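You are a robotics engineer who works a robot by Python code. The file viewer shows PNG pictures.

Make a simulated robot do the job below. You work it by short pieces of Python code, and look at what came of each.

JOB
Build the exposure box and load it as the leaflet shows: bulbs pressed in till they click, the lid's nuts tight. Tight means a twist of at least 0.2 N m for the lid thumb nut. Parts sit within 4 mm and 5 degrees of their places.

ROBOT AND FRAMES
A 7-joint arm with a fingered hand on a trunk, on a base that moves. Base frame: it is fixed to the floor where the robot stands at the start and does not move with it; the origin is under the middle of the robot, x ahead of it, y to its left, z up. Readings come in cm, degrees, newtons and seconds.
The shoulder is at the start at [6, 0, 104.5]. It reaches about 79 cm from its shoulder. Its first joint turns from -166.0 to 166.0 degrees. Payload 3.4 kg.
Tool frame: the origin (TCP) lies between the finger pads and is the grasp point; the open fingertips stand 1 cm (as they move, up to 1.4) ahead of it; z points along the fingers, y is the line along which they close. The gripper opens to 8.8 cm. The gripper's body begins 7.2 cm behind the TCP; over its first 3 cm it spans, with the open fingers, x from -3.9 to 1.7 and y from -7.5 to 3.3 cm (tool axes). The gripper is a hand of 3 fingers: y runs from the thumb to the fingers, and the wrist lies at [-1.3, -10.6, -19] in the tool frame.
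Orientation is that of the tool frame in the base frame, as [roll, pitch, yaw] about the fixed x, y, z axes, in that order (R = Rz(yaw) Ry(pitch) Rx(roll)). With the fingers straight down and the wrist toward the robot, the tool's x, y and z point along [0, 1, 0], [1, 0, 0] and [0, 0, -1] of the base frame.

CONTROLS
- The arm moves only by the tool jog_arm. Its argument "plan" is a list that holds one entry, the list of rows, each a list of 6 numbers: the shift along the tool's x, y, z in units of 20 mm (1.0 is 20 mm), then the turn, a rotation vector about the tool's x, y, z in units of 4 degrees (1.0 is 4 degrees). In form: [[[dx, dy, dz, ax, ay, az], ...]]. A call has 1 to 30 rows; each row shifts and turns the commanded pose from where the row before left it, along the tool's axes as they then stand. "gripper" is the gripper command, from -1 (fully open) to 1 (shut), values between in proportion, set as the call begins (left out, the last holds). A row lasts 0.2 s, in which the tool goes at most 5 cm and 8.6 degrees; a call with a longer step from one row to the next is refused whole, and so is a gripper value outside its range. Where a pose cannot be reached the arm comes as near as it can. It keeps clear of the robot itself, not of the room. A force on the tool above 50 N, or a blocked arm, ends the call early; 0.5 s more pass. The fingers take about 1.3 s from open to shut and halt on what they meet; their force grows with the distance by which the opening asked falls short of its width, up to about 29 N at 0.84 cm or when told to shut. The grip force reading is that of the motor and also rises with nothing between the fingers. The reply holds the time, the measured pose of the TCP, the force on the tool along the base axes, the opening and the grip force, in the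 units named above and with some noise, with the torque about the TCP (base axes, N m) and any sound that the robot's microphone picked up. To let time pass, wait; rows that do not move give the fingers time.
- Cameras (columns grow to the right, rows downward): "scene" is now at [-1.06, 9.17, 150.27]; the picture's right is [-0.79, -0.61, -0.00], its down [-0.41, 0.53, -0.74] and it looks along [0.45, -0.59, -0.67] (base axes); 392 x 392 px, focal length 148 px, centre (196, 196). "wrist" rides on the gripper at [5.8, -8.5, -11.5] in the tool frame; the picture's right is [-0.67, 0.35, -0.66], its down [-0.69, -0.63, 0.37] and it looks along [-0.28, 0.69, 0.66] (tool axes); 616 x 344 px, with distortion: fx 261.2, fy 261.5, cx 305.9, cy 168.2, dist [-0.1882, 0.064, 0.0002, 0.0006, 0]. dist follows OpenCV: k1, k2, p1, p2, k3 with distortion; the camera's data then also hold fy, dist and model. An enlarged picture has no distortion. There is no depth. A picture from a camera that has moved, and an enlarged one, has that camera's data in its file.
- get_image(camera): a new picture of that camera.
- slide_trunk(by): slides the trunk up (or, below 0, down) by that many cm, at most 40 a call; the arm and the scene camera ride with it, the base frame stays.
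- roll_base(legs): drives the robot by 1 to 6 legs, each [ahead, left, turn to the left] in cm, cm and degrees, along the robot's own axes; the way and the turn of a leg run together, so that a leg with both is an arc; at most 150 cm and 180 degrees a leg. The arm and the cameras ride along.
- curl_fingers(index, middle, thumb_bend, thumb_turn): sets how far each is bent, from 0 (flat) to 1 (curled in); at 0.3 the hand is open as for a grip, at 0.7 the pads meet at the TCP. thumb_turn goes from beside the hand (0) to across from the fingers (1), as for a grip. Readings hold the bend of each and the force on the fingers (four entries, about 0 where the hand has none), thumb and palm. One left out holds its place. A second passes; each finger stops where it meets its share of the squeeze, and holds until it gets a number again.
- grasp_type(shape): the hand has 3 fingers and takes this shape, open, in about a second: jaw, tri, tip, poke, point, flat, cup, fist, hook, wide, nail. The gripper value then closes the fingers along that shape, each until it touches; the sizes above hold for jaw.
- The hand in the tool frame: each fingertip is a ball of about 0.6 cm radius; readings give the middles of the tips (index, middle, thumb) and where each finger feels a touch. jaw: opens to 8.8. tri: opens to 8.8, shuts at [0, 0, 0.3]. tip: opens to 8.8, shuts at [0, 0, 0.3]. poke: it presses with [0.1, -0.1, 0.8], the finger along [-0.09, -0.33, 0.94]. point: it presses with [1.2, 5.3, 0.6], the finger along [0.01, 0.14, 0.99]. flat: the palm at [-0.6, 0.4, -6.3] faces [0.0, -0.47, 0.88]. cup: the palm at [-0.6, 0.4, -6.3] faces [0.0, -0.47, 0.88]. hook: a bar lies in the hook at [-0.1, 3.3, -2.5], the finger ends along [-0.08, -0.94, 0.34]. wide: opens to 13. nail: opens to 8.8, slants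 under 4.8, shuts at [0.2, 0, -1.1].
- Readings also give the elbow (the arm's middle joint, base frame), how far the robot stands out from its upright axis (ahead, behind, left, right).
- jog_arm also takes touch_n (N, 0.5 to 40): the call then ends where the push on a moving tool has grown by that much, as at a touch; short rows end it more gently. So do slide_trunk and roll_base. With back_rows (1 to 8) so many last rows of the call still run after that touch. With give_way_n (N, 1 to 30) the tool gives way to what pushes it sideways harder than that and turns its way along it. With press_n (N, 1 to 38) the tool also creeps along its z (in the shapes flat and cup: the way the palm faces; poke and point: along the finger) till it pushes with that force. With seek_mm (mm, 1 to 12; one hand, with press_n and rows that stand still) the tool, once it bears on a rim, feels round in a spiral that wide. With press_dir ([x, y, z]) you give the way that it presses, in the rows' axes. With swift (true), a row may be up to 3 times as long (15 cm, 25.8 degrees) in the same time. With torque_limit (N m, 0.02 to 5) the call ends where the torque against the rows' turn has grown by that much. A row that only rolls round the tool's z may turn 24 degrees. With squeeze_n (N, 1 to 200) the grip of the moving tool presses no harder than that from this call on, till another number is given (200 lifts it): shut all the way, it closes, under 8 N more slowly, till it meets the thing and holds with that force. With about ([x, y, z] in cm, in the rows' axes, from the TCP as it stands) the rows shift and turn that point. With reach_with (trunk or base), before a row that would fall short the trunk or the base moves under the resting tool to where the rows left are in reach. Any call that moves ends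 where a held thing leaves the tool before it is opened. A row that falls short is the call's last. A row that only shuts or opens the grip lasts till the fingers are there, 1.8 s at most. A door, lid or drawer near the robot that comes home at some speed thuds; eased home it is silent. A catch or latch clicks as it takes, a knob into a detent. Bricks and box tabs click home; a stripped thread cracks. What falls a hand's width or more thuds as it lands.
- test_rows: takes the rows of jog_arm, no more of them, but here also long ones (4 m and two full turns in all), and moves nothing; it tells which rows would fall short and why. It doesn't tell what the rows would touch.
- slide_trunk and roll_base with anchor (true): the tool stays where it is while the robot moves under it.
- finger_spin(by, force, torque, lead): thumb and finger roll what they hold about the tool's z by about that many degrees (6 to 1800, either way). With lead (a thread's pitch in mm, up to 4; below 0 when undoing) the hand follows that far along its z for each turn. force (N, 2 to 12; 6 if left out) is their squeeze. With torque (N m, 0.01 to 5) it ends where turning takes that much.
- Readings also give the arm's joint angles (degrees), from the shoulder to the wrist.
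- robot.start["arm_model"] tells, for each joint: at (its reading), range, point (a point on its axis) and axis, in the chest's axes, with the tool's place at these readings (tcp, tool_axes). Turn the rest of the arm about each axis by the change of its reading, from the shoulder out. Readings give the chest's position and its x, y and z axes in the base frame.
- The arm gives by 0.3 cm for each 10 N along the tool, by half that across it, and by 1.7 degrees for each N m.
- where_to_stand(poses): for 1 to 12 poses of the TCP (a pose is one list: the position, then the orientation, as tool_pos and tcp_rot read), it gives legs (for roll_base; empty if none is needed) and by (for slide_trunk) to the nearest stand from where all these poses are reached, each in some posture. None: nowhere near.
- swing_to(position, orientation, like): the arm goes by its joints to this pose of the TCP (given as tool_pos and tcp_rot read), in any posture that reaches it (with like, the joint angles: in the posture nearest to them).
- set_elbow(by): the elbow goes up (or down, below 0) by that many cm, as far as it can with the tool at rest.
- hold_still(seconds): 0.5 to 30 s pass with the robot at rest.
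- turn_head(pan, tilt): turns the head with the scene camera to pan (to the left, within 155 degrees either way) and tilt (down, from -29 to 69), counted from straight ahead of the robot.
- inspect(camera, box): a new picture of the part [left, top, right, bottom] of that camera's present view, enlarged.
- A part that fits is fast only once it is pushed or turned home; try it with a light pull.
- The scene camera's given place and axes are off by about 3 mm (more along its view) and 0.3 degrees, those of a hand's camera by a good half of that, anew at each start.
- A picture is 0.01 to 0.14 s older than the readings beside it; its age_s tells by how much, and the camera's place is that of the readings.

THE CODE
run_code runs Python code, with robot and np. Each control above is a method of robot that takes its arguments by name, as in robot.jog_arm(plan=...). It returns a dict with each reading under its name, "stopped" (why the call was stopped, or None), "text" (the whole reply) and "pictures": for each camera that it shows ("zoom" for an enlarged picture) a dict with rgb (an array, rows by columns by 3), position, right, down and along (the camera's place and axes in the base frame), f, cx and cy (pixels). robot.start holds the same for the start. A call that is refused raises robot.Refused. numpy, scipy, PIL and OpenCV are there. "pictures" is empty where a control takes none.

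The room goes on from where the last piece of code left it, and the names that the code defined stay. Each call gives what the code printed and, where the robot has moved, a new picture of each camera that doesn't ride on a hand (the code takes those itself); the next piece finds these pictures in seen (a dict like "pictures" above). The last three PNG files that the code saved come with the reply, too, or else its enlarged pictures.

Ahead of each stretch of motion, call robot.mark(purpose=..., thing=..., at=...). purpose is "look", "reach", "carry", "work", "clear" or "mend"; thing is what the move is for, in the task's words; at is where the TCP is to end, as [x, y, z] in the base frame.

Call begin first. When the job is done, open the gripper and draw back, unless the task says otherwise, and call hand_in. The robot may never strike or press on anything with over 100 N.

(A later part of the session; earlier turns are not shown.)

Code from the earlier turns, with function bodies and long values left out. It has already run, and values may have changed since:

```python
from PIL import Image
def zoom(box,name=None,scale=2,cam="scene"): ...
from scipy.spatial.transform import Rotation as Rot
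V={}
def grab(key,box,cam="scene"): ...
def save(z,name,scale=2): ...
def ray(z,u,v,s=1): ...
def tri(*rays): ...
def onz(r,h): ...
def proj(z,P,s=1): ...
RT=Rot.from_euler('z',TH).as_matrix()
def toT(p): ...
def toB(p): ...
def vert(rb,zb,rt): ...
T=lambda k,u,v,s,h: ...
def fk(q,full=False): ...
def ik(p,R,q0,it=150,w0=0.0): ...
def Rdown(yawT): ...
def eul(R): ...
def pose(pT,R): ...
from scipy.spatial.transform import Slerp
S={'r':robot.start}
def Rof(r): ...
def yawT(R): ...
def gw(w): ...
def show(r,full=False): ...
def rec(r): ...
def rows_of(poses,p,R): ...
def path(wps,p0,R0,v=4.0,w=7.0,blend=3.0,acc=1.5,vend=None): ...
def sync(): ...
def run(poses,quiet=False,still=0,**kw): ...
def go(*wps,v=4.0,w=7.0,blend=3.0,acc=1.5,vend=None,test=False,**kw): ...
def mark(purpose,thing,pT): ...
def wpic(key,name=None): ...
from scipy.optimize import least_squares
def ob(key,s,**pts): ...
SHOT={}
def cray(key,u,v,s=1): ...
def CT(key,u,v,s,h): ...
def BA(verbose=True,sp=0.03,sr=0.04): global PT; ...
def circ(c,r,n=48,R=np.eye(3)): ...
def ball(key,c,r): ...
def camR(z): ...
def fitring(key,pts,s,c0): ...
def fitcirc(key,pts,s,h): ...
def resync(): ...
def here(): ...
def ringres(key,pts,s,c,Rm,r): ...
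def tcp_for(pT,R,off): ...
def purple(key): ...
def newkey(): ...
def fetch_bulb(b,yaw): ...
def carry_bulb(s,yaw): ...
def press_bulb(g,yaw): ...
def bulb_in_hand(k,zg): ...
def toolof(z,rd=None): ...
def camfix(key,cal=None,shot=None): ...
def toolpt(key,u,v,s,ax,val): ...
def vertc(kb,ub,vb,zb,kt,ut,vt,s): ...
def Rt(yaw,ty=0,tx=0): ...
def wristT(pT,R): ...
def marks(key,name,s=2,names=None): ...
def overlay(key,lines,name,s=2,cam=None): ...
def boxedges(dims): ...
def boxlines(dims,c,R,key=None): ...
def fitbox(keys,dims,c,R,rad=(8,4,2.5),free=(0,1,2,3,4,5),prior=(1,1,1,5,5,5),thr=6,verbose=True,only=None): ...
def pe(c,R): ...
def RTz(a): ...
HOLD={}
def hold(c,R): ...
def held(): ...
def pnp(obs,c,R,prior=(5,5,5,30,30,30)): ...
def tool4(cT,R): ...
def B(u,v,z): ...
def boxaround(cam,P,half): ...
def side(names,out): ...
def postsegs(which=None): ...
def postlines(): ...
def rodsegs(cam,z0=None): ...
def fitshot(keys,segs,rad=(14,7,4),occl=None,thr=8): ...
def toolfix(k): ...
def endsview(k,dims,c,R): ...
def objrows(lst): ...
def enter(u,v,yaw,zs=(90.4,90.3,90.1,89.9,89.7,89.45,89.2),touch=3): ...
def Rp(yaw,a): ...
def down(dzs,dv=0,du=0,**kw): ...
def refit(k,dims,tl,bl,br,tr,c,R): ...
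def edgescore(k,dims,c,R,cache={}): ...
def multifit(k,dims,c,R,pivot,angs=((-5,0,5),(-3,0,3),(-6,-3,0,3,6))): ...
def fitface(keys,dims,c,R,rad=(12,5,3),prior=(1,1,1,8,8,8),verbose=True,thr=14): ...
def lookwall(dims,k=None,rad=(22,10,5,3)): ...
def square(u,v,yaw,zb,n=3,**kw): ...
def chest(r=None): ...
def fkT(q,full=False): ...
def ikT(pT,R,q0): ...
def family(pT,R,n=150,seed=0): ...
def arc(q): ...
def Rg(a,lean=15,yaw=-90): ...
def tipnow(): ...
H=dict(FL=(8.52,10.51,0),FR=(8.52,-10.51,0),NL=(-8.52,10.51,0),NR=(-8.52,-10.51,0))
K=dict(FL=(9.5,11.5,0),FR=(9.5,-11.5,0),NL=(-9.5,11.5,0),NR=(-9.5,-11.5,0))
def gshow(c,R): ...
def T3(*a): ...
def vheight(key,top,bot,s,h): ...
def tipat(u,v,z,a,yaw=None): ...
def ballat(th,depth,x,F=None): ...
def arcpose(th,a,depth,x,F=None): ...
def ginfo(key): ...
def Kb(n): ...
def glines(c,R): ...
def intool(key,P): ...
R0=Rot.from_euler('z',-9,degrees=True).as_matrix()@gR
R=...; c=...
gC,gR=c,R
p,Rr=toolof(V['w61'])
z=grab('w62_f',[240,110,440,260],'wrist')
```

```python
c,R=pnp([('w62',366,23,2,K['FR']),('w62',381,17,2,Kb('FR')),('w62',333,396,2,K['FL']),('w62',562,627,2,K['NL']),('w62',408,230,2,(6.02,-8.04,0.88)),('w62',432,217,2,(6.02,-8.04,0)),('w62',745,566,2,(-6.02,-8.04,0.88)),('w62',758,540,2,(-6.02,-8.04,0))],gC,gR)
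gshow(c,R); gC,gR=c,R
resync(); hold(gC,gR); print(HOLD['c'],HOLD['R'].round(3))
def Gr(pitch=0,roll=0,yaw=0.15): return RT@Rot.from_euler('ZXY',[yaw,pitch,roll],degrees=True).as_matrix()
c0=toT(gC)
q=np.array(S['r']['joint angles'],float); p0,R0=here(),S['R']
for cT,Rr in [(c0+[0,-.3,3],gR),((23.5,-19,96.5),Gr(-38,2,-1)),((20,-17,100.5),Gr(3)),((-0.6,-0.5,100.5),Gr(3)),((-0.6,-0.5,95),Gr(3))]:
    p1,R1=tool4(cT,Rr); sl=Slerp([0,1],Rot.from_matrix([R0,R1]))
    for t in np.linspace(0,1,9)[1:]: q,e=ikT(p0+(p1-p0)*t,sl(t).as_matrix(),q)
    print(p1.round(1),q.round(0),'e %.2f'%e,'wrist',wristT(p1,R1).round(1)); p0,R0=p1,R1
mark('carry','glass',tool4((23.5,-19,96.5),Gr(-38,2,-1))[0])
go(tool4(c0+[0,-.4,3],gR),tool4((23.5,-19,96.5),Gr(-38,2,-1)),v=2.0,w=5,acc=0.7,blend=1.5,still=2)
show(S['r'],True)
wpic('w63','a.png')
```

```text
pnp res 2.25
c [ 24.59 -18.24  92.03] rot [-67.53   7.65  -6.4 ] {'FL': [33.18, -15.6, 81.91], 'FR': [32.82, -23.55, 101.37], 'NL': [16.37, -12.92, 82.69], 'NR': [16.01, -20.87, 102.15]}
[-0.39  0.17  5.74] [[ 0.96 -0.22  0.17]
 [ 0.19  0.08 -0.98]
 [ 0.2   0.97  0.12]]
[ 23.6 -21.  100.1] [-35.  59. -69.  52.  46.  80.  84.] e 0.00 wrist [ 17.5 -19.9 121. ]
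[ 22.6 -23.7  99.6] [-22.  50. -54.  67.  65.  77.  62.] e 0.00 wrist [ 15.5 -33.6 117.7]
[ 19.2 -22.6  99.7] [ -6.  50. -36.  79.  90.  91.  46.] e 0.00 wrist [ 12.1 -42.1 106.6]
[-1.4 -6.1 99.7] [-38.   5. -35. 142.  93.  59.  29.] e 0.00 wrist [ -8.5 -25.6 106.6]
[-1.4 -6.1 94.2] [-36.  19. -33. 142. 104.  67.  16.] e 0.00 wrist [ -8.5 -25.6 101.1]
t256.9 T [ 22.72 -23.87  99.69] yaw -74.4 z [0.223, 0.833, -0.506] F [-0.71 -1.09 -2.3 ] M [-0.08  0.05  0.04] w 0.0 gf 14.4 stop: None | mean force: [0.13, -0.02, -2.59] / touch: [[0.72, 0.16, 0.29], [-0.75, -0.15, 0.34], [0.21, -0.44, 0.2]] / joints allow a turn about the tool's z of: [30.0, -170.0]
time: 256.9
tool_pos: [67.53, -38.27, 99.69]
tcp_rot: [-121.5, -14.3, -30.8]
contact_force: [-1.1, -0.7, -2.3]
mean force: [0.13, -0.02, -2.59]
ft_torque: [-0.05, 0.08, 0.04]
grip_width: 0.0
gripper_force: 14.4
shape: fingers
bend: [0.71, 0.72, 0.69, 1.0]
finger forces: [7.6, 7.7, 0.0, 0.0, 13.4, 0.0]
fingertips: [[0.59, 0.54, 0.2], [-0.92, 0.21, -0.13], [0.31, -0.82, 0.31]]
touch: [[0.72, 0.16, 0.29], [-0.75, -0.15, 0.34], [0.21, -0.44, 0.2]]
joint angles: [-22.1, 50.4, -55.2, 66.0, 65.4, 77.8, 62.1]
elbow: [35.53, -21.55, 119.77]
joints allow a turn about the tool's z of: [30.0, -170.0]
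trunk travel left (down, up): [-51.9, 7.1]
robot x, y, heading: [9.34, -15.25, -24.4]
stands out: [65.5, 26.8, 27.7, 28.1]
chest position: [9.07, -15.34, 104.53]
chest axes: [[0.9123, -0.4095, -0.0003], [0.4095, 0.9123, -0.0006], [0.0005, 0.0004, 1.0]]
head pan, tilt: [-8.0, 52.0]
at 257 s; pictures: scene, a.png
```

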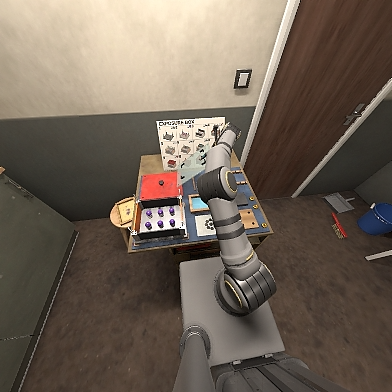

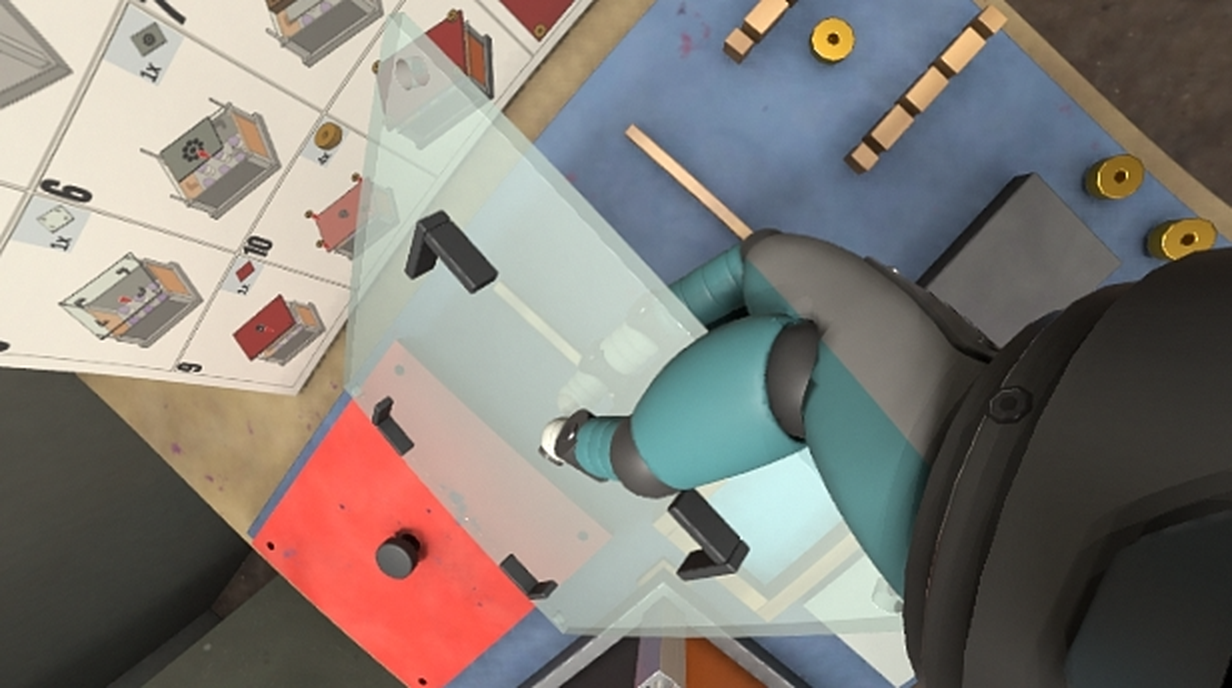

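```python
c,R=held()
c,R=pnp([('w63',389,18,2,K['FR']),('w63',403,12,2,Kb('FR')),('w63',345,390,2,K['FL']),('w63',562,634,2,K['NL']),('w63',419,223,2,(6.02,-8.04,0.88)),('w63',443,210,2,(6.02,-8.04,0)),('w63',738,572,2,(-6.02,-8.04,0.88)),('w63',750,547,2,(-6.02,-8.04,0))],c,R)
gshow(c,R); gC,gR=c,R
resync(); hold(gC,gR); print(HOLD['c'],HOLD['R'].round(3))
W=[tool4((19.5,-17,101),Gr(0)),tool4((6,-12,102),Gr(1.5)),tool4((-0.6,-4,101),Gr(1.5)),tool4((-0.6,-0.5,99.2),Gr(1.5))]
go(*W,v=2.5,w=5,acc=0.7,blend=2.5,test=True)
mark('carry','glass',W[-1][0])
go(*W,v=2.5,w=5,acc=0.7,blend=2.5,still=2)
show(S['r'],True)
wpic('w64','a.png')
z=grab('s64_box',[122,160,202,240]); save(z,'c.png',3)
```

```text
pnp res 1.12
c [ 23.62 -19.2   96.46] rot [-38.21   5.91  -2.41] {'FL': [32.15, -11.56, 89.25], 'FR': [32.02, -28.07, 102.27], 'NL': [15.21, -10.34, 90.65], 'NR': [15.09, -26.84, 103.67]}
[-0.41  0.3   5.72] [[ 0.94 -0.23  0.23]
 [ 0.26  0.09 -0.96]
 [ 0.2   0.97  0.14]]
23 every row is in reach
fingertips at the last pose, as now bent (base frame): [[53.6, -12.2, 98.2], [52.2, -11.6, 98.2], [53.0, -12.0, 99.5]]
t262.0 T [-1.49 -6.13 98.53] yaw 24.0 z [0.201, 0.965, 0.168] F [-0.12  0.5  -2.  ] M [-0.13  0.05 -0.03] w 0.0 gf 15.1 stop: None | mean force: [0.01, -0.12, -2.66] / touch: [[0.78, 0.36, 0.2], [-0.63, -0.09, 0.25], [0.18, -0.35, 0.2]] / joints allow a turn about the tool's z of: [180.0, 0.0]
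time: 262.0
tool_pos: [52.81, -12.12, 98.53]
tcp_rot: [-80.1, -12.9, -38.4]
contact_force: [0.1, 0.5, -2.0]
mean force: [0.01, -0.12, -2.66]
ft_torque: [-0.1, 0.1, -0.03]
grip_width: 0.0
gripper_force: 15.1
shape: fingers
bend: [0.71, 0.72, 0.69, 1.0]
finger forces: [8.2, 7.9, 0.0, 0.1, 13.7, 0.0]
fingertips: [[0.59, 0.54, 0.2], [-0.92, 0.21, -0.13], [0.31, -0.82, 0.31]]
touch: [[0.78, 0.36, 0.2], [-0.63, -0.09, 0.25], [0.18, -0.35, 0.2]]
joint angles: [-37.6, 6.4, -33.8, 143.7, 98.2, 58.0, 21.0]
elbow: [20.61, -18.24, 130.09]
joints allow a turn about the tool's z of: [180.0, 0.0]
trunk travel left (down, up): [-51.9, 7.1]
robot x, y, heading: [9.34, -15.25, -24.4]
stands out: [40.5, 26.8, 27.7, 28.1]
chest position: [9.14, -15.45, 104.65]
chest axes: [[0.9123, -0.4095, 0.0003], [0.4095, 0.9123, -0.0007], [0.0, 0.0008, 1.0]]
head pan, tilt: [-8.0, 52.0]
at 262 s; pictures: scene, a.png, c.png
```

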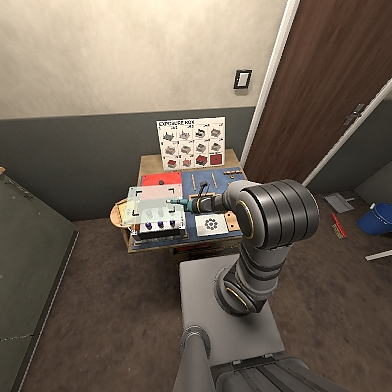

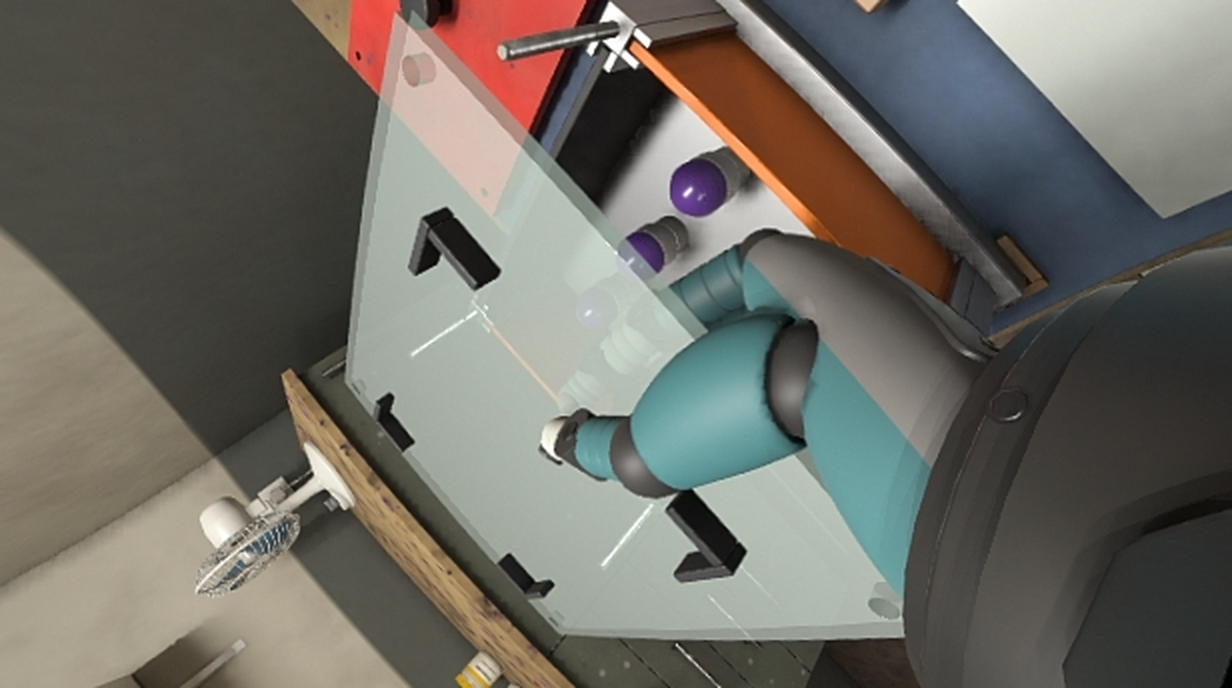

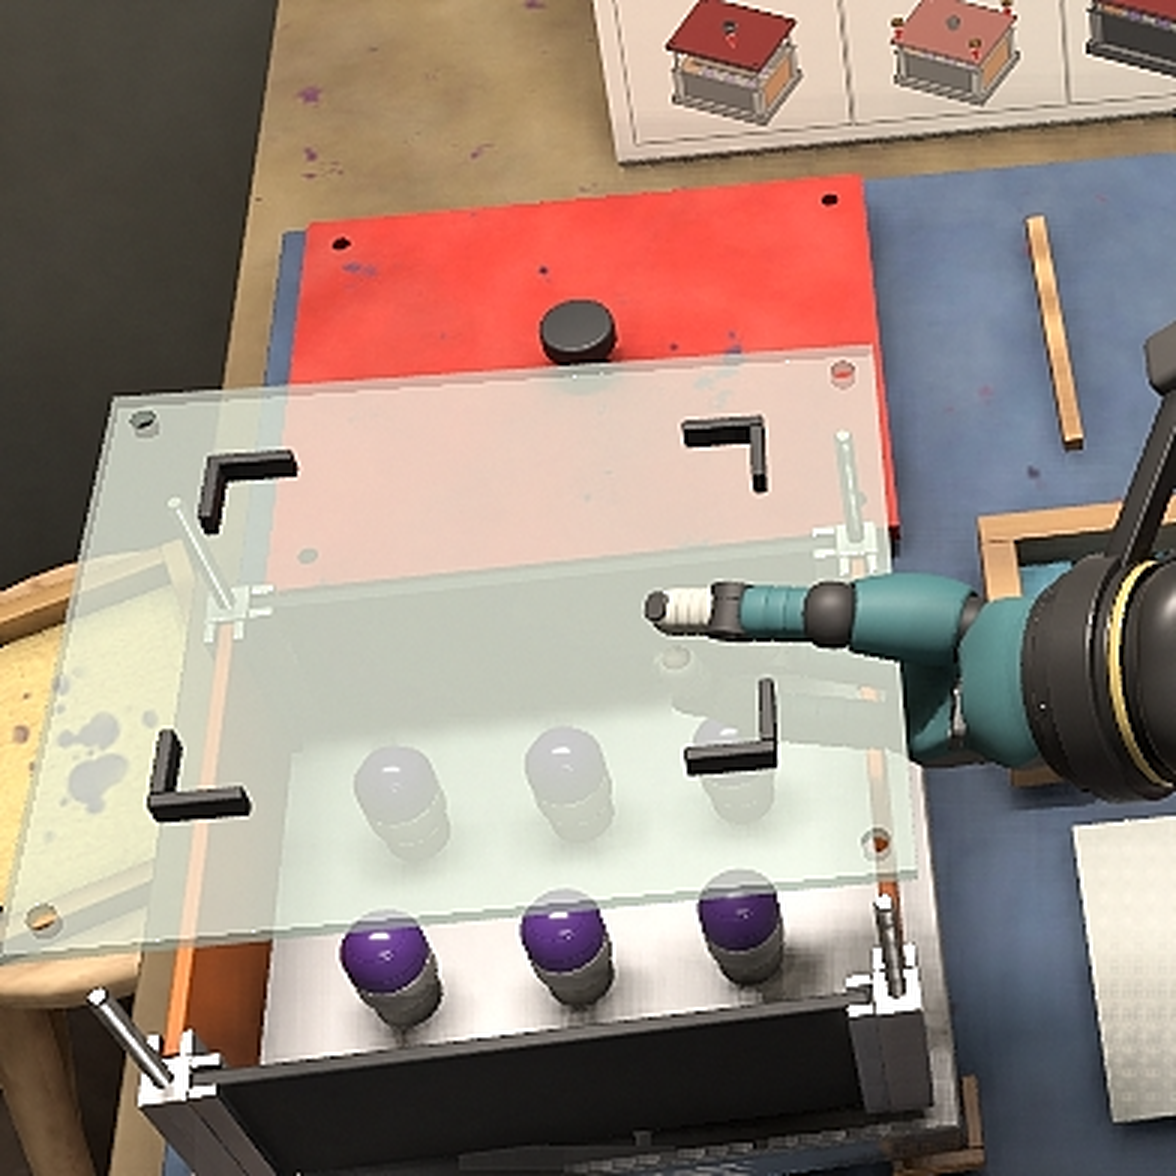

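```python
def mosaic(keys,name,s=1.5,cols=2):
    ims=[np.array(Image.fromarray(V[k]['rgb']).resize((int(V[k]['rgb'].shape[1]*s),int(V[k]['rgb'].shape[0]*s)),Image.LANCZOS)) for k in keys]
    while len(ims)%cols: ims.append(np.zeros_like(ims[0]))
    Image.fromarray(np.vstack([np.hstack(ims[i:i+cols]) for i in range(0,len(ims),cols)])).save(name); print('tile',ims[0].shape)
RODS={'FL':np.array([7.89,10.04,95.25]),'FR':np.array([7.99,-11.0,95.25]),'NL':np.array([-9.13,9.98,95.25]),'NR':np.array([-9.07,-11.06,95.25])}
def cornerzooms(n,c,R,hs=7,hw=32):
    ks=[];kw=[]
    for k in ('FL','FR','NL','NR'):
        P=(c+R@np.array(H[k])+toB(RODS[k]))/2
        grab(f's{n}_{k}',boxaround('scene',P,hs)); ks.append(f's{n}_{k}')
        grab(f'w{n}_{k}',boxaround('wrist',P,hw),'wrist'); kw.append(f'w{n}_{k}')
    mosaic(ks,'a.png',1.5); mosaic(kw,'b.png',1)
c,R=held(); cornerzooms(64,c,R,8,30)
```

```text
tile (588, 588, 3)
tile (346, 616, 3)
at 262 s; pictures: a.png, b.png
```

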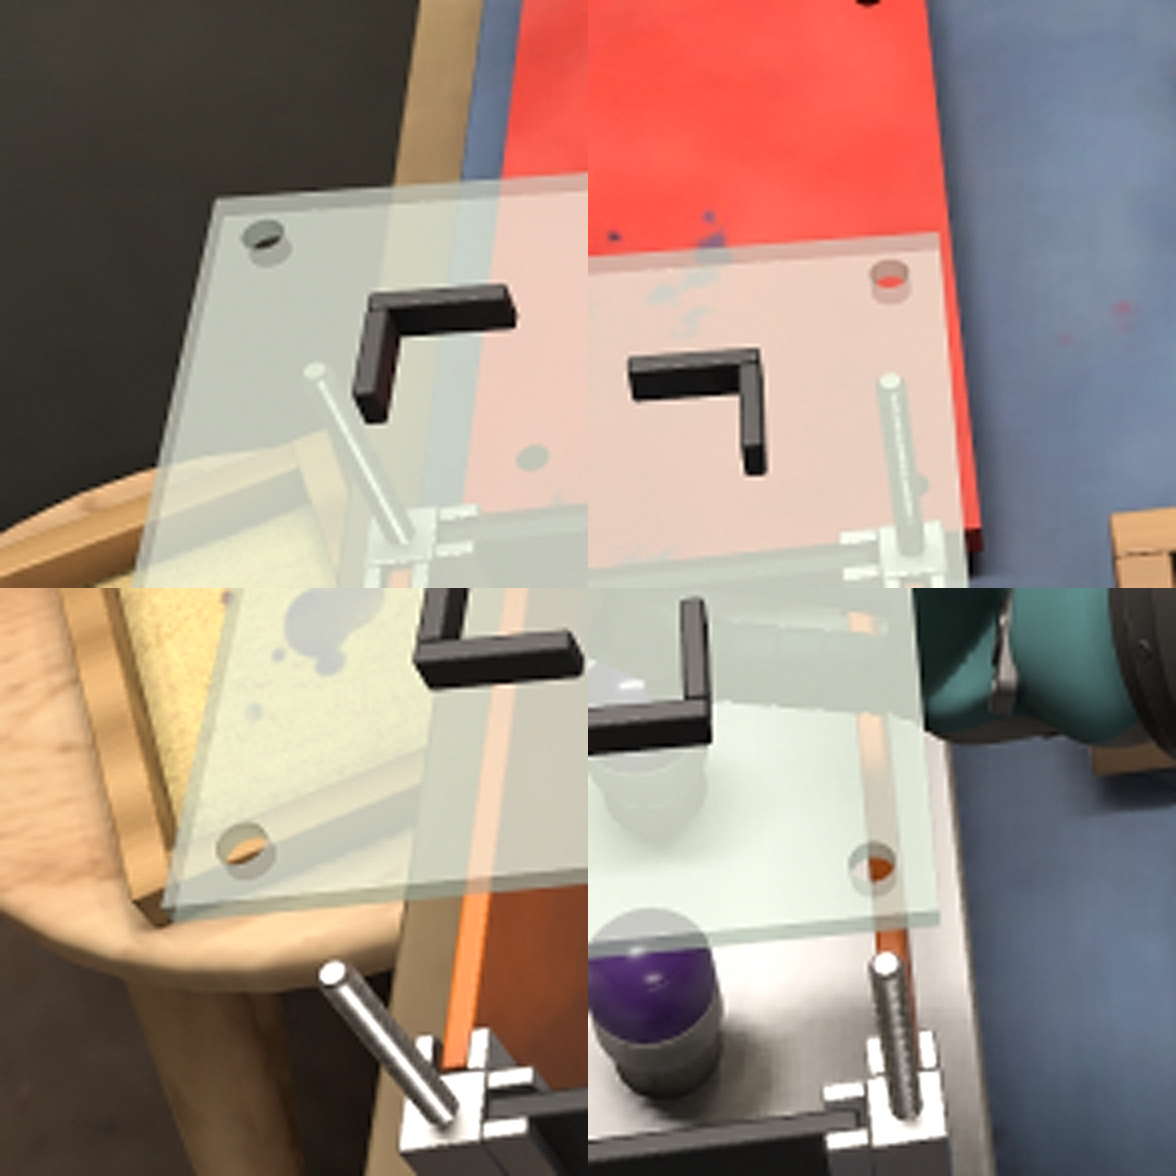

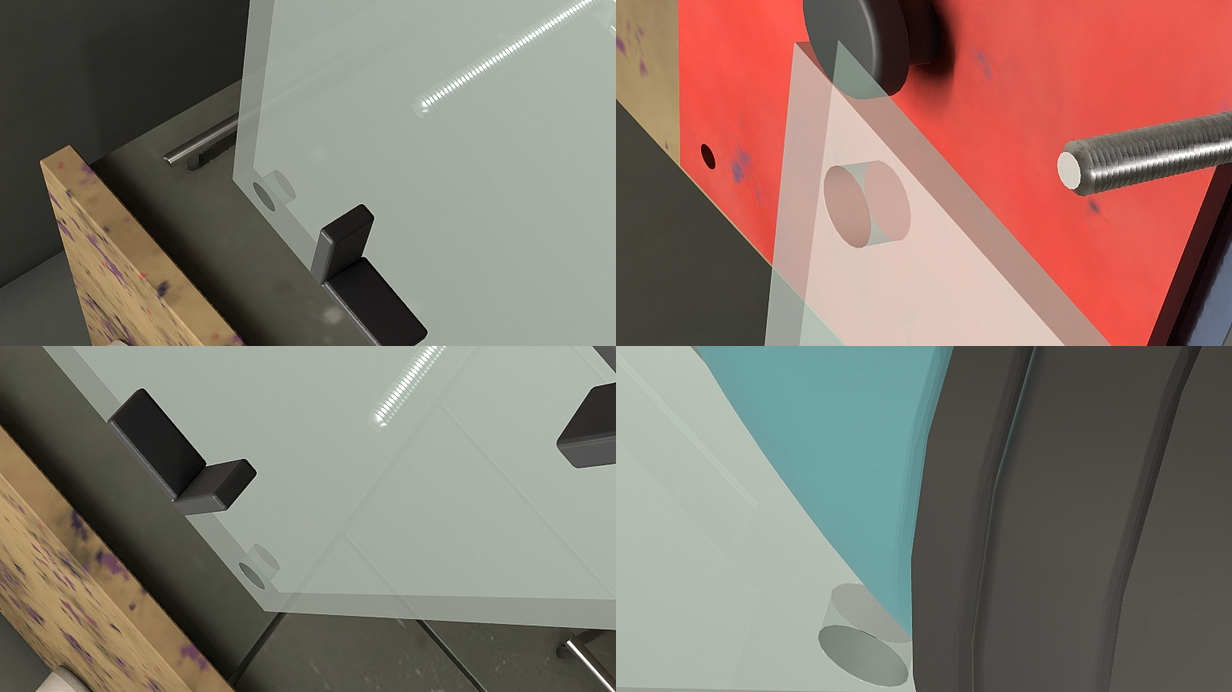

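```python
def jfit(n,sp,wp,c,R,model,ts=588,tw=(616,346),ss=1.5,world=None):
    """sp,wp: {corner:{feature:(x,y)}} in mosaic pixels; features: name in model(k) or in world(k)"""
    off={'FL':(0,0),'FR':(1,0),'NL':(0,1),'NR':(1,1)}; O=[]
    for k,d in sp.items():
        for f,(x,y) in d.items(): O.append((f's{n}_{k}',k,f,np.array([x-off[k][0]*ts,y-off[k][1]*ts])/ss,1.0))
    for k,d in wp.items():
        for f,(x,y) in d.items(): O.append((f'w{n}_{k}',k,f,np.array([x-off[k][0]*tw[0],y-off[k][1]*tw[1]]),1.5))
    def pose(x): return c+R@x[:3],R@Rot.from_rotvec(x[3:6],degrees=True).as_matrix()
    def res(x):
        cc,RR=pose(x); sh={f's{n}':x[6:12],f'w{n}':x[12:18]}; out=[]
        for key,k,f,uv,sg in O:
            P=toB(RODS[k]) if f=='rod' else cc+RR@np.array(model(k,f),float)
            out.append((proj(camfix(key,None,sh),P)[0]-uv)/sg)
        return np.concatenate(out+[x[:6]/np.array([3,3,3,10,10,10]),x[6:]/np.array([.12,.12,.12,.1,.1,.1,.12,.12,.12,.2,.2,.2])])
    o=least_squares(res,np.zeros(18),loss='soft_l1'); SHOT[f's{n}']=o.x[6:12]; SHOT[f'w{n}']=o.x[12:]
    print('res',{(key[0],k,f):round(float(np.linalg.norm(o.fun[2*i:2*i+2])),1) for i,(key,k,f,_,_) in enumerate(O)}); print('shots',o.x[6:].round(2))
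    cc,RR=pose(o.x)
    print('centre',toT(cc).round(2),'yaw,pitch,roll',Rot.from_matrix(RT.T@RR).as_euler('ZXY',degrees=True).round(2))
    for k in RODS: print(k,'hole bottom - rod top',(toT(cc+RR@np.array(model(k,'hb'),float))-RODS[k]).round(2))
    return cc,RR
def gmodel(k,f): return np.array(H[k] if f[0]=='h' else K[k])+[0,0,-.5*(f[-1]=='b')]
sp=dict(FL=dict(h=(263,235),c=(215,198),rod=(315,371)),FR=dict(h=(889,274),c=(939,233),rod=(890,381)),NL=dict(h=(241,842),c=(162,909),rod=(332,974)),NR=dict(h=(872,860),c=(940,911),rod=(885,963)))
wp=dict(FL=dict(h=(264,196),c=(233,180),rod=(420,109)),FR=dict(h=(848,206),hb=(886,202),c=(795,41),cb=(838,40),rod=(1069,170)),NL=dict(h=(252,576),c=(265,611),rod=(377,421)),NR=dict(h=(863,656)))
gC,gR=jfit(64,sp,wp,c,R,gmodel)
print('held said',toT(c))
```

```text
res {('s', 'FL', 'h'): 1.0, ('s', 'FL', 'c'): 0.6, ('s', 'FL', 'rod'): 1.1, ('s', 'FR', 'h'): 0.7, ('s', 'FR', 'c'): 0.4, ('s', 'FR', 'rod'): 0.6, ('s', 'NL', 'h'): 0.8, ('s', 'NL', 'c'): 2.0, ('s', 'NL', 'rod'): 0.4, ('s', 'NR', 'h'): 1.3, ('s', 'NR', 'c'): 1.6, ('s', 'NR', 'rod'): 1.3, ('w', 'FL', 'h'): 0.3, ('w', 'FL', 'c'): 0.5, ('w', 'FL', 'rod'): 0.3, ('w', 'FR', 'h'): 1.2, ('w', 'FR', 'hb'): 1.7, ('w', 'FR', 'c'): 1.2, ('w', 'FR', 'cb'): 1.1, ('w', 'FR', 'rod'): 1.7, ('w', 'NL', 'h'): 0.3, ('w', 'NL', 'c'): 0.2, ('w', 'NL', 'rod'): 1.1, ('w', 'NR', 'h'): 0.1}
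shots [ 0.07 -0.02 -0.04 -0.   -0.01 -0.03  0.14 -0.09 -0.11 -0.08 -0.1   0.08]
centre [-0.6  -0.69 99.06] yaw,pitch,roll [-0.59  1.44  1.29]
FL hole bottom - rod top [ 0.12 -0.29  3.38]
FR hole bottom - rod top [-0.19 -0.26  2.85]
NL hole bottom - rod top [ 0.11 -0.07  3.76]
NR hole bottom - rod top [-0.17 -0.04  3.23]
held said [-0.6 -0.5 99.2]
at 262 s; pictures: none, as the robot has not moved
```

```python
toolfix('w64'); hold(gC,gR)
CEN=np.mean(list(RODS.values()),0); print(CEN)
def gpose(z,pitch=0,roll=0,yaw=0.2,du=0,dv=0): return (np.array([CEN[0]+du,CEN[1]+dv,z]),Gr(pitch,roll,yaw))
mark('carry','glass',tool4(*gpose(96.3,-0.5))[0])
go(tool4(*gpose(97.6,-0.3)),tool4(*gpose(96.3,-0.5)),v=1.0,w=2,acc=0.5,vend=0.4,blend=0.5,still=2)
print(S['r']['finger forces'])
wpic('w65'); c,R=held(); cornerzooms(65,c,R,6,26)
```

```text
[-0.58 -0.51 95.25]
t263.5 T [-1.57 -5.84 96.03] yaw 17.9 z [0.184, 0.973, 0.141] F [-0.21  0.23 -1.8 ] M [-0.12  0.03  0.02] w 0.0 gf 15.1 stop: None | mean force: [-0.35, 0.01, -2.28] / touch: [[0.72, 0.33, 0.28], [-0.68, -0.07, 0.31], [0.22, -0.45, 0.09]] / joints allow a turn about the tool's z of: [180.0, -10.0]
[8.1, 8.0, 0.0, 0.0, 13.6, 0.1]
tile (588, 588, 3)
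tile (346, 616, 3)
at 264 s; pictures: scene, a.png, b.png
```

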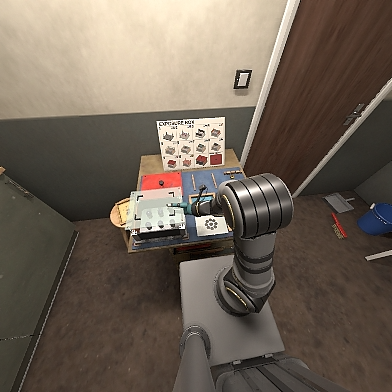

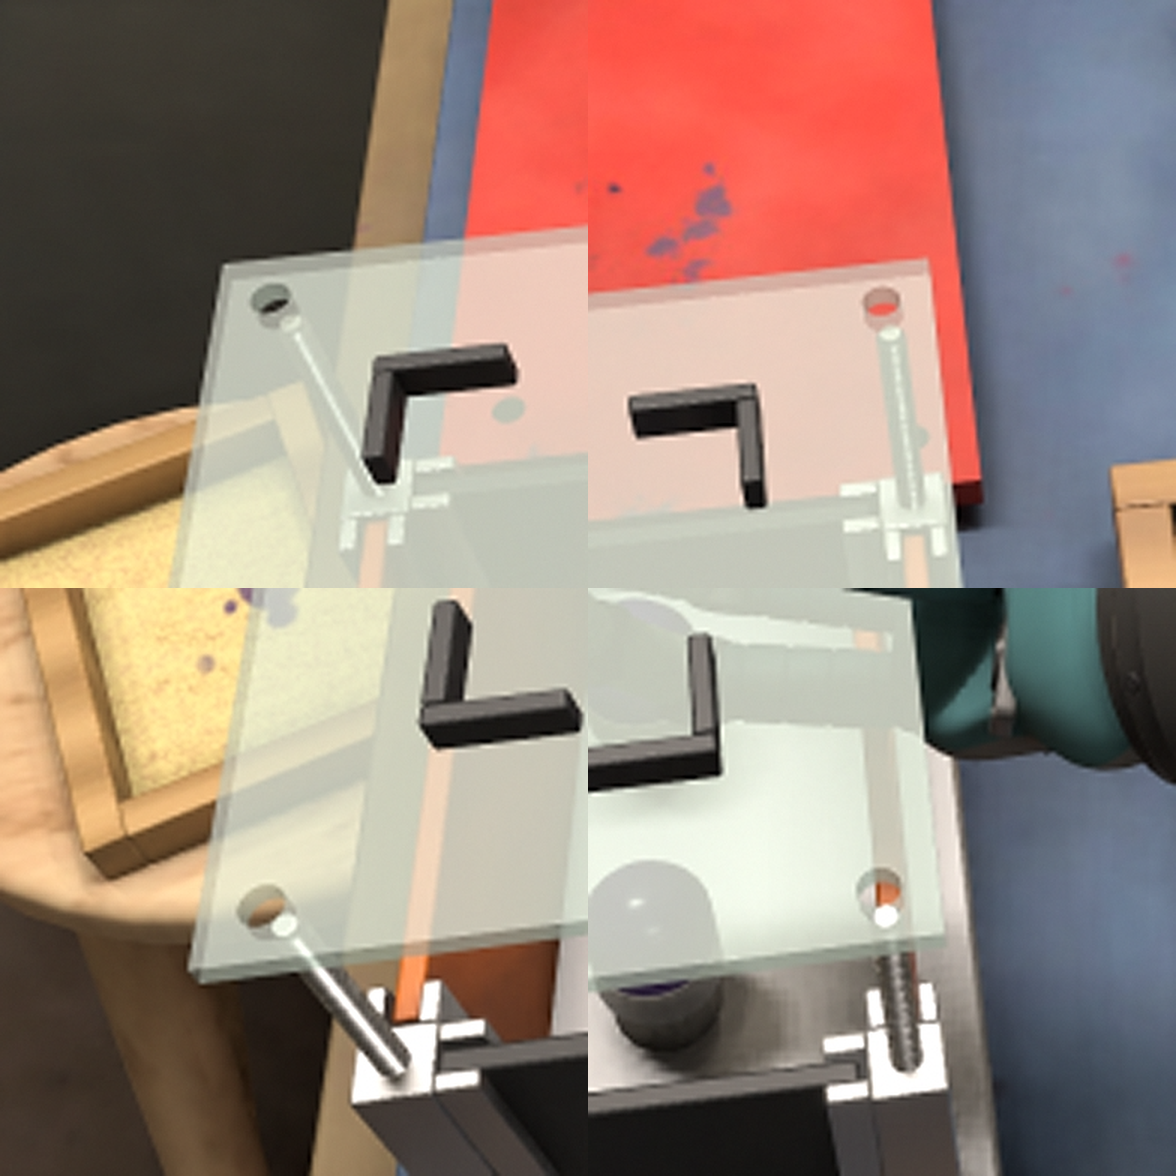

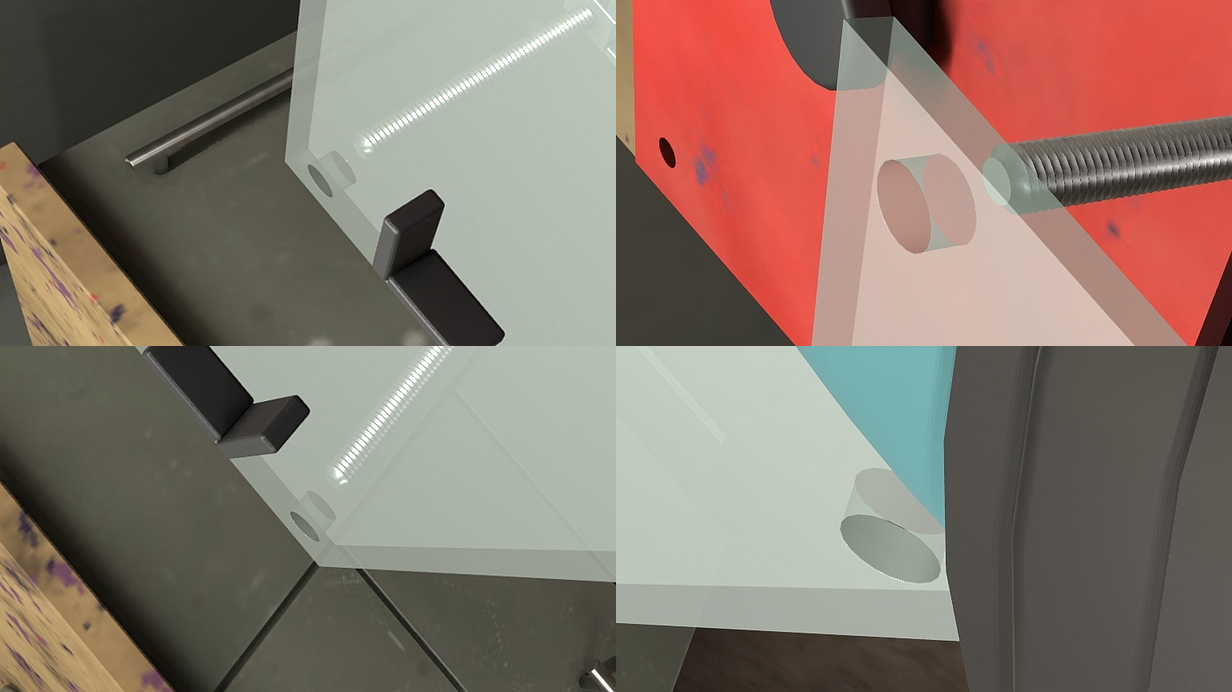

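```python
sp=dict(FL=dict(h=(270,298),c=(222,265),rod=(289,321)),FR=dict(h=(882,302),c=(928,259),rod=(891,334)),NL=dict(h=(260,903),c=(189,968),rod=(284,925)),NR=dict(h=(878,887),c=(944,933),rod=(886,915)))
wp=dict(FL=dict(h=(320,181),c=(285,162),rod=(361,149)),FR=dict(h=(904,206),hb=(948,201),c=(844,18),cb=(893,16),rod=(997,181)),NL=dict(h=(304,527),c=(317,567),rod=(334,477)),NR=dict(h=(890,549)))
gC,gR=jfit(65,sp,wp,c,R,gmodel)
print('held said',toT(c))
```

```text
res {('s', 'FL', 'h'): 0.4, ('s', 'FL', 'c'): 1.2, ('s', 'FL', 'rod'): 1.6, ('s', 'FR', 'h'): 0.7, ('s', 'FR', 'c'): 0.1, ('s', 'FR', 'rod'): 1.1, ('s', 'NL', 'h'): 1.0, ('s', 'NL', 'c'): 0.9, ('s', 'NL', 'rod'): 0.2, ('s', 'NR', 'h'): 1.0, ('s', 'NR', 'c'): 0.8, ('s', 'NR', 'rod'): 1.4, ('w', 'FL', 'h'): 0.6, ('w', 'FL', 'c'): 0.7, ('w', 'FL', 'rod'): 0.4, ('w', 'FR', 'h'): 1.0, ('w', 'FR', 'hb'): 1.8, ('w', 'FR', 'c'): 1.0, ('w', 'FR', 'cb'): 1.6, ('w', 'FR', 'rod'): 1.4, ('w', 'NL', 'h'): 0.6, ('w', 'NL', 'c'): 1.3, ('w', 'NL', 'rod'): 1.2, ('w', 'NR', 'h'): 0.5}
shots [ 0.03  0.01 -0.05  0.02  0.02 -0.08  0.14 -0.22 -0.07 -0.06  0.03  0.09]
centre [-0.67 -0.47 96.29] yaw,pitch,roll [ 0.37 -0.38  0.23]
FL hole bottom - rod top [-0.11  0.05  0.43]
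FR hole bottom - rod top [-0.07  0.07  0.57]
NL hole bottom - rod top [-0.13 -0.    0.5 ]
NR hole bottom - rod top [-0.05  0.02  0.64]
held said [-0.58 -0.51 96.3 ]
at 264 s; pictures: none, as the robot has not moved
```

```python
toolfix('w65'); hold(gC,gR)
mark('carry','glass',tool4(*gpose(95.2,-0.5))[0])
run(objrows([gpose(z,-0.5) for z in (96.15,96.0,95.85,95.7,95.55,95.38,95.2)]),touch_n=4,still=2)
print(S['r']['finger forces'])
wpic('w66'); c,R=held(); cornerzooms(66,c,R,6,26)
```

```text
t265.5 T [-1.35 -6.07 95.04] yaw 16.1 z [0.182, 0.974, 0.136] F [ 0.35 -0.28 -2.7 ] M [-0.16  0.02  0.01] w 0.0 gf 14.6 stop: None | mean force: [-0.11, -0.08, -3.09] / touch: [[0.71, 0.27, 0.33], [-0.74, -0.07, 0.3], [0.19, -0.4, 0.18]] / joints allow a turn about the tool's z of: [180.0, -10.0]
[8.1, 7.9, 0.1, 0.1, 13.6, 0.1]
tile (588, 588, 3)
tile (346, 616, 3)
at 266 s; pictures: scene, a.png, b.png
```

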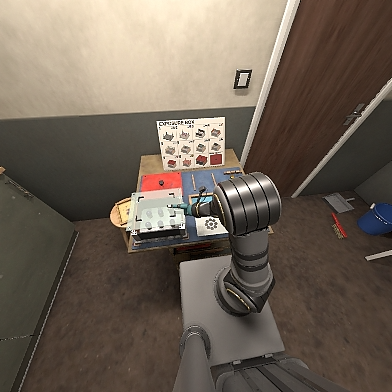

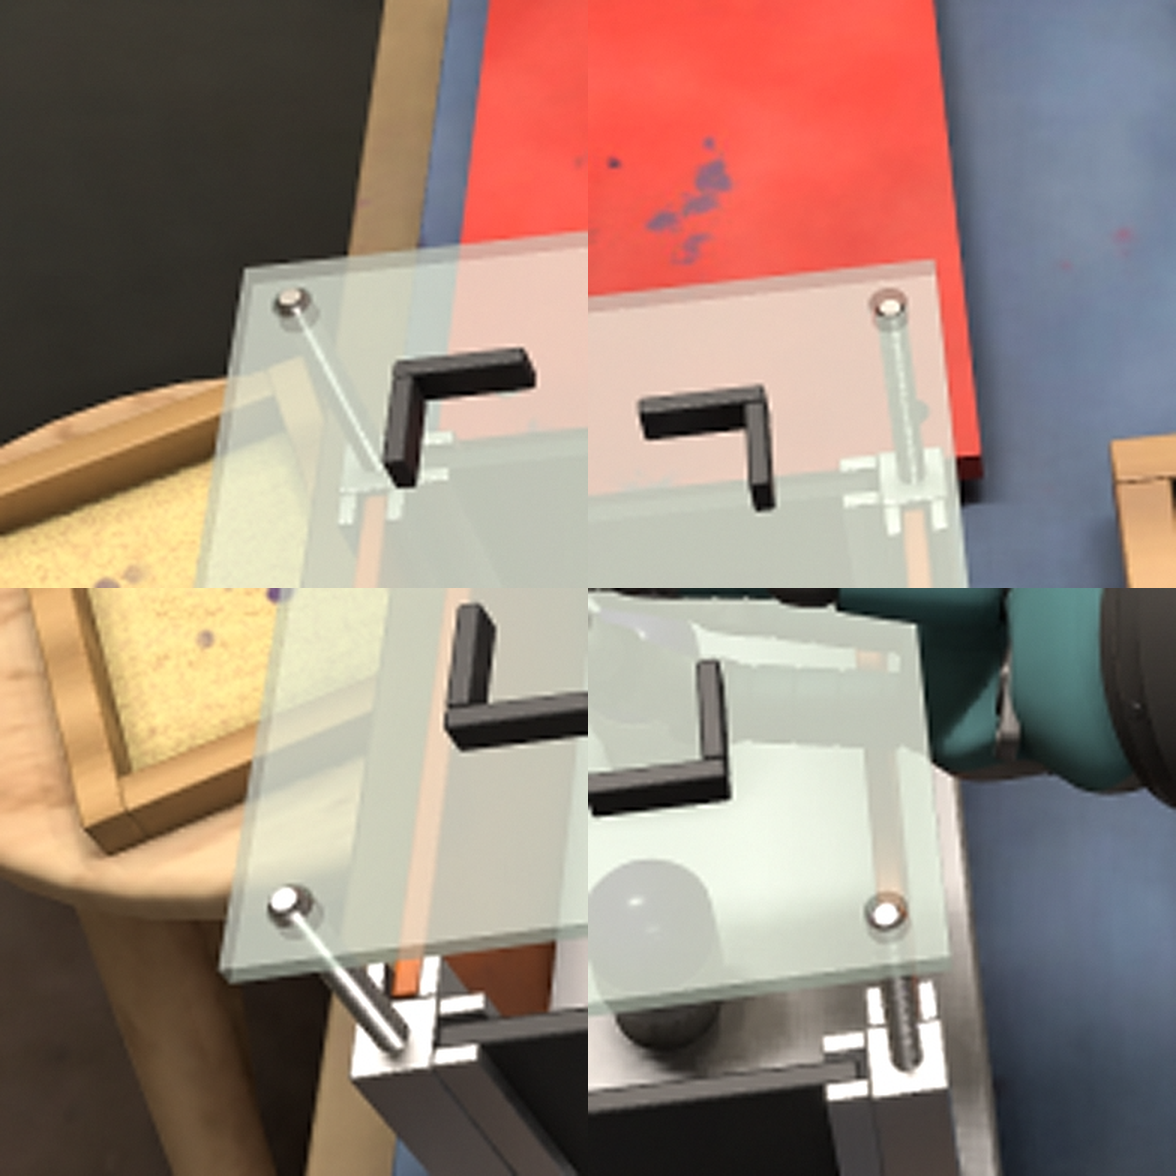

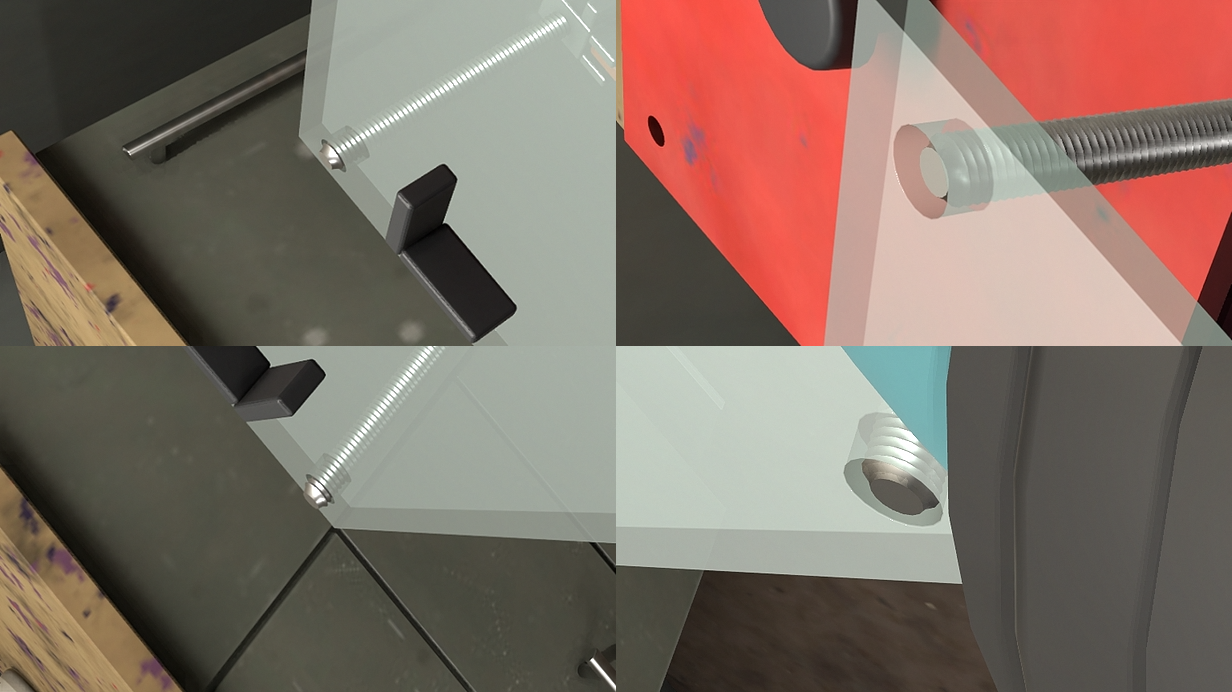

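```python
def gnear(zn,pitch): return gpose(zn+10.5*np.sin(np.radians(pitch)),pitch)
lst=[gnear(z,p) for z,p in ((95.2,-1.0),(95.1,-1.8),(95.0,-2.6),(94.9,-3.4),(94.8,-4.1),(94.7,-4.6),(94.6,-4.8))]
mark('carry','glass',tool4(*lst[-1])[0])
run(objrows(lst),touch_n=2.5,still=2)
print(S['r']['finger forces'],S['r']['joint angles'])
wpic('w67','c.png'); c,R=held(); cornerzooms(67,c,R,6,26)
```

```text
t267.8 T [-1.4  -6.07 94.1 ] yaw 2.1 z [0.183, 0.981, 0.064] F [-0.89  0.26 -3.3 ] M [-0.19  0.03 -0.02] w 0.0 gf 15.8 stop: stopped in row 9: the force on the tool changed by as much as was asked; the commanded pose now lies on the row's line, as far along as the tool got | mean force: [-0.46, -0.43, -1.48] / touch: [[0.68, 0.33, 0.33], [-0.71, -0.12, 0.25], [0.27, -0.36, 0.18]] / joints allow a turn about the tool's z of: [180.0, -10.0] / stopped in row 9: the force on the tool changed by as much as was asked; the commanded pose now lies on the row's line, as far along as the tool got
[8.3, 8.8, 0.1, 0.1, 13.8, 0.1] [-40.9, 14.6, -35.3, 142.8, 103.3, 56.9, 12.8]
tile (588, 588, 3)
tile (346, 616, 3)
at 268 s; pictures: scene, c.png, a.png, b.png
```

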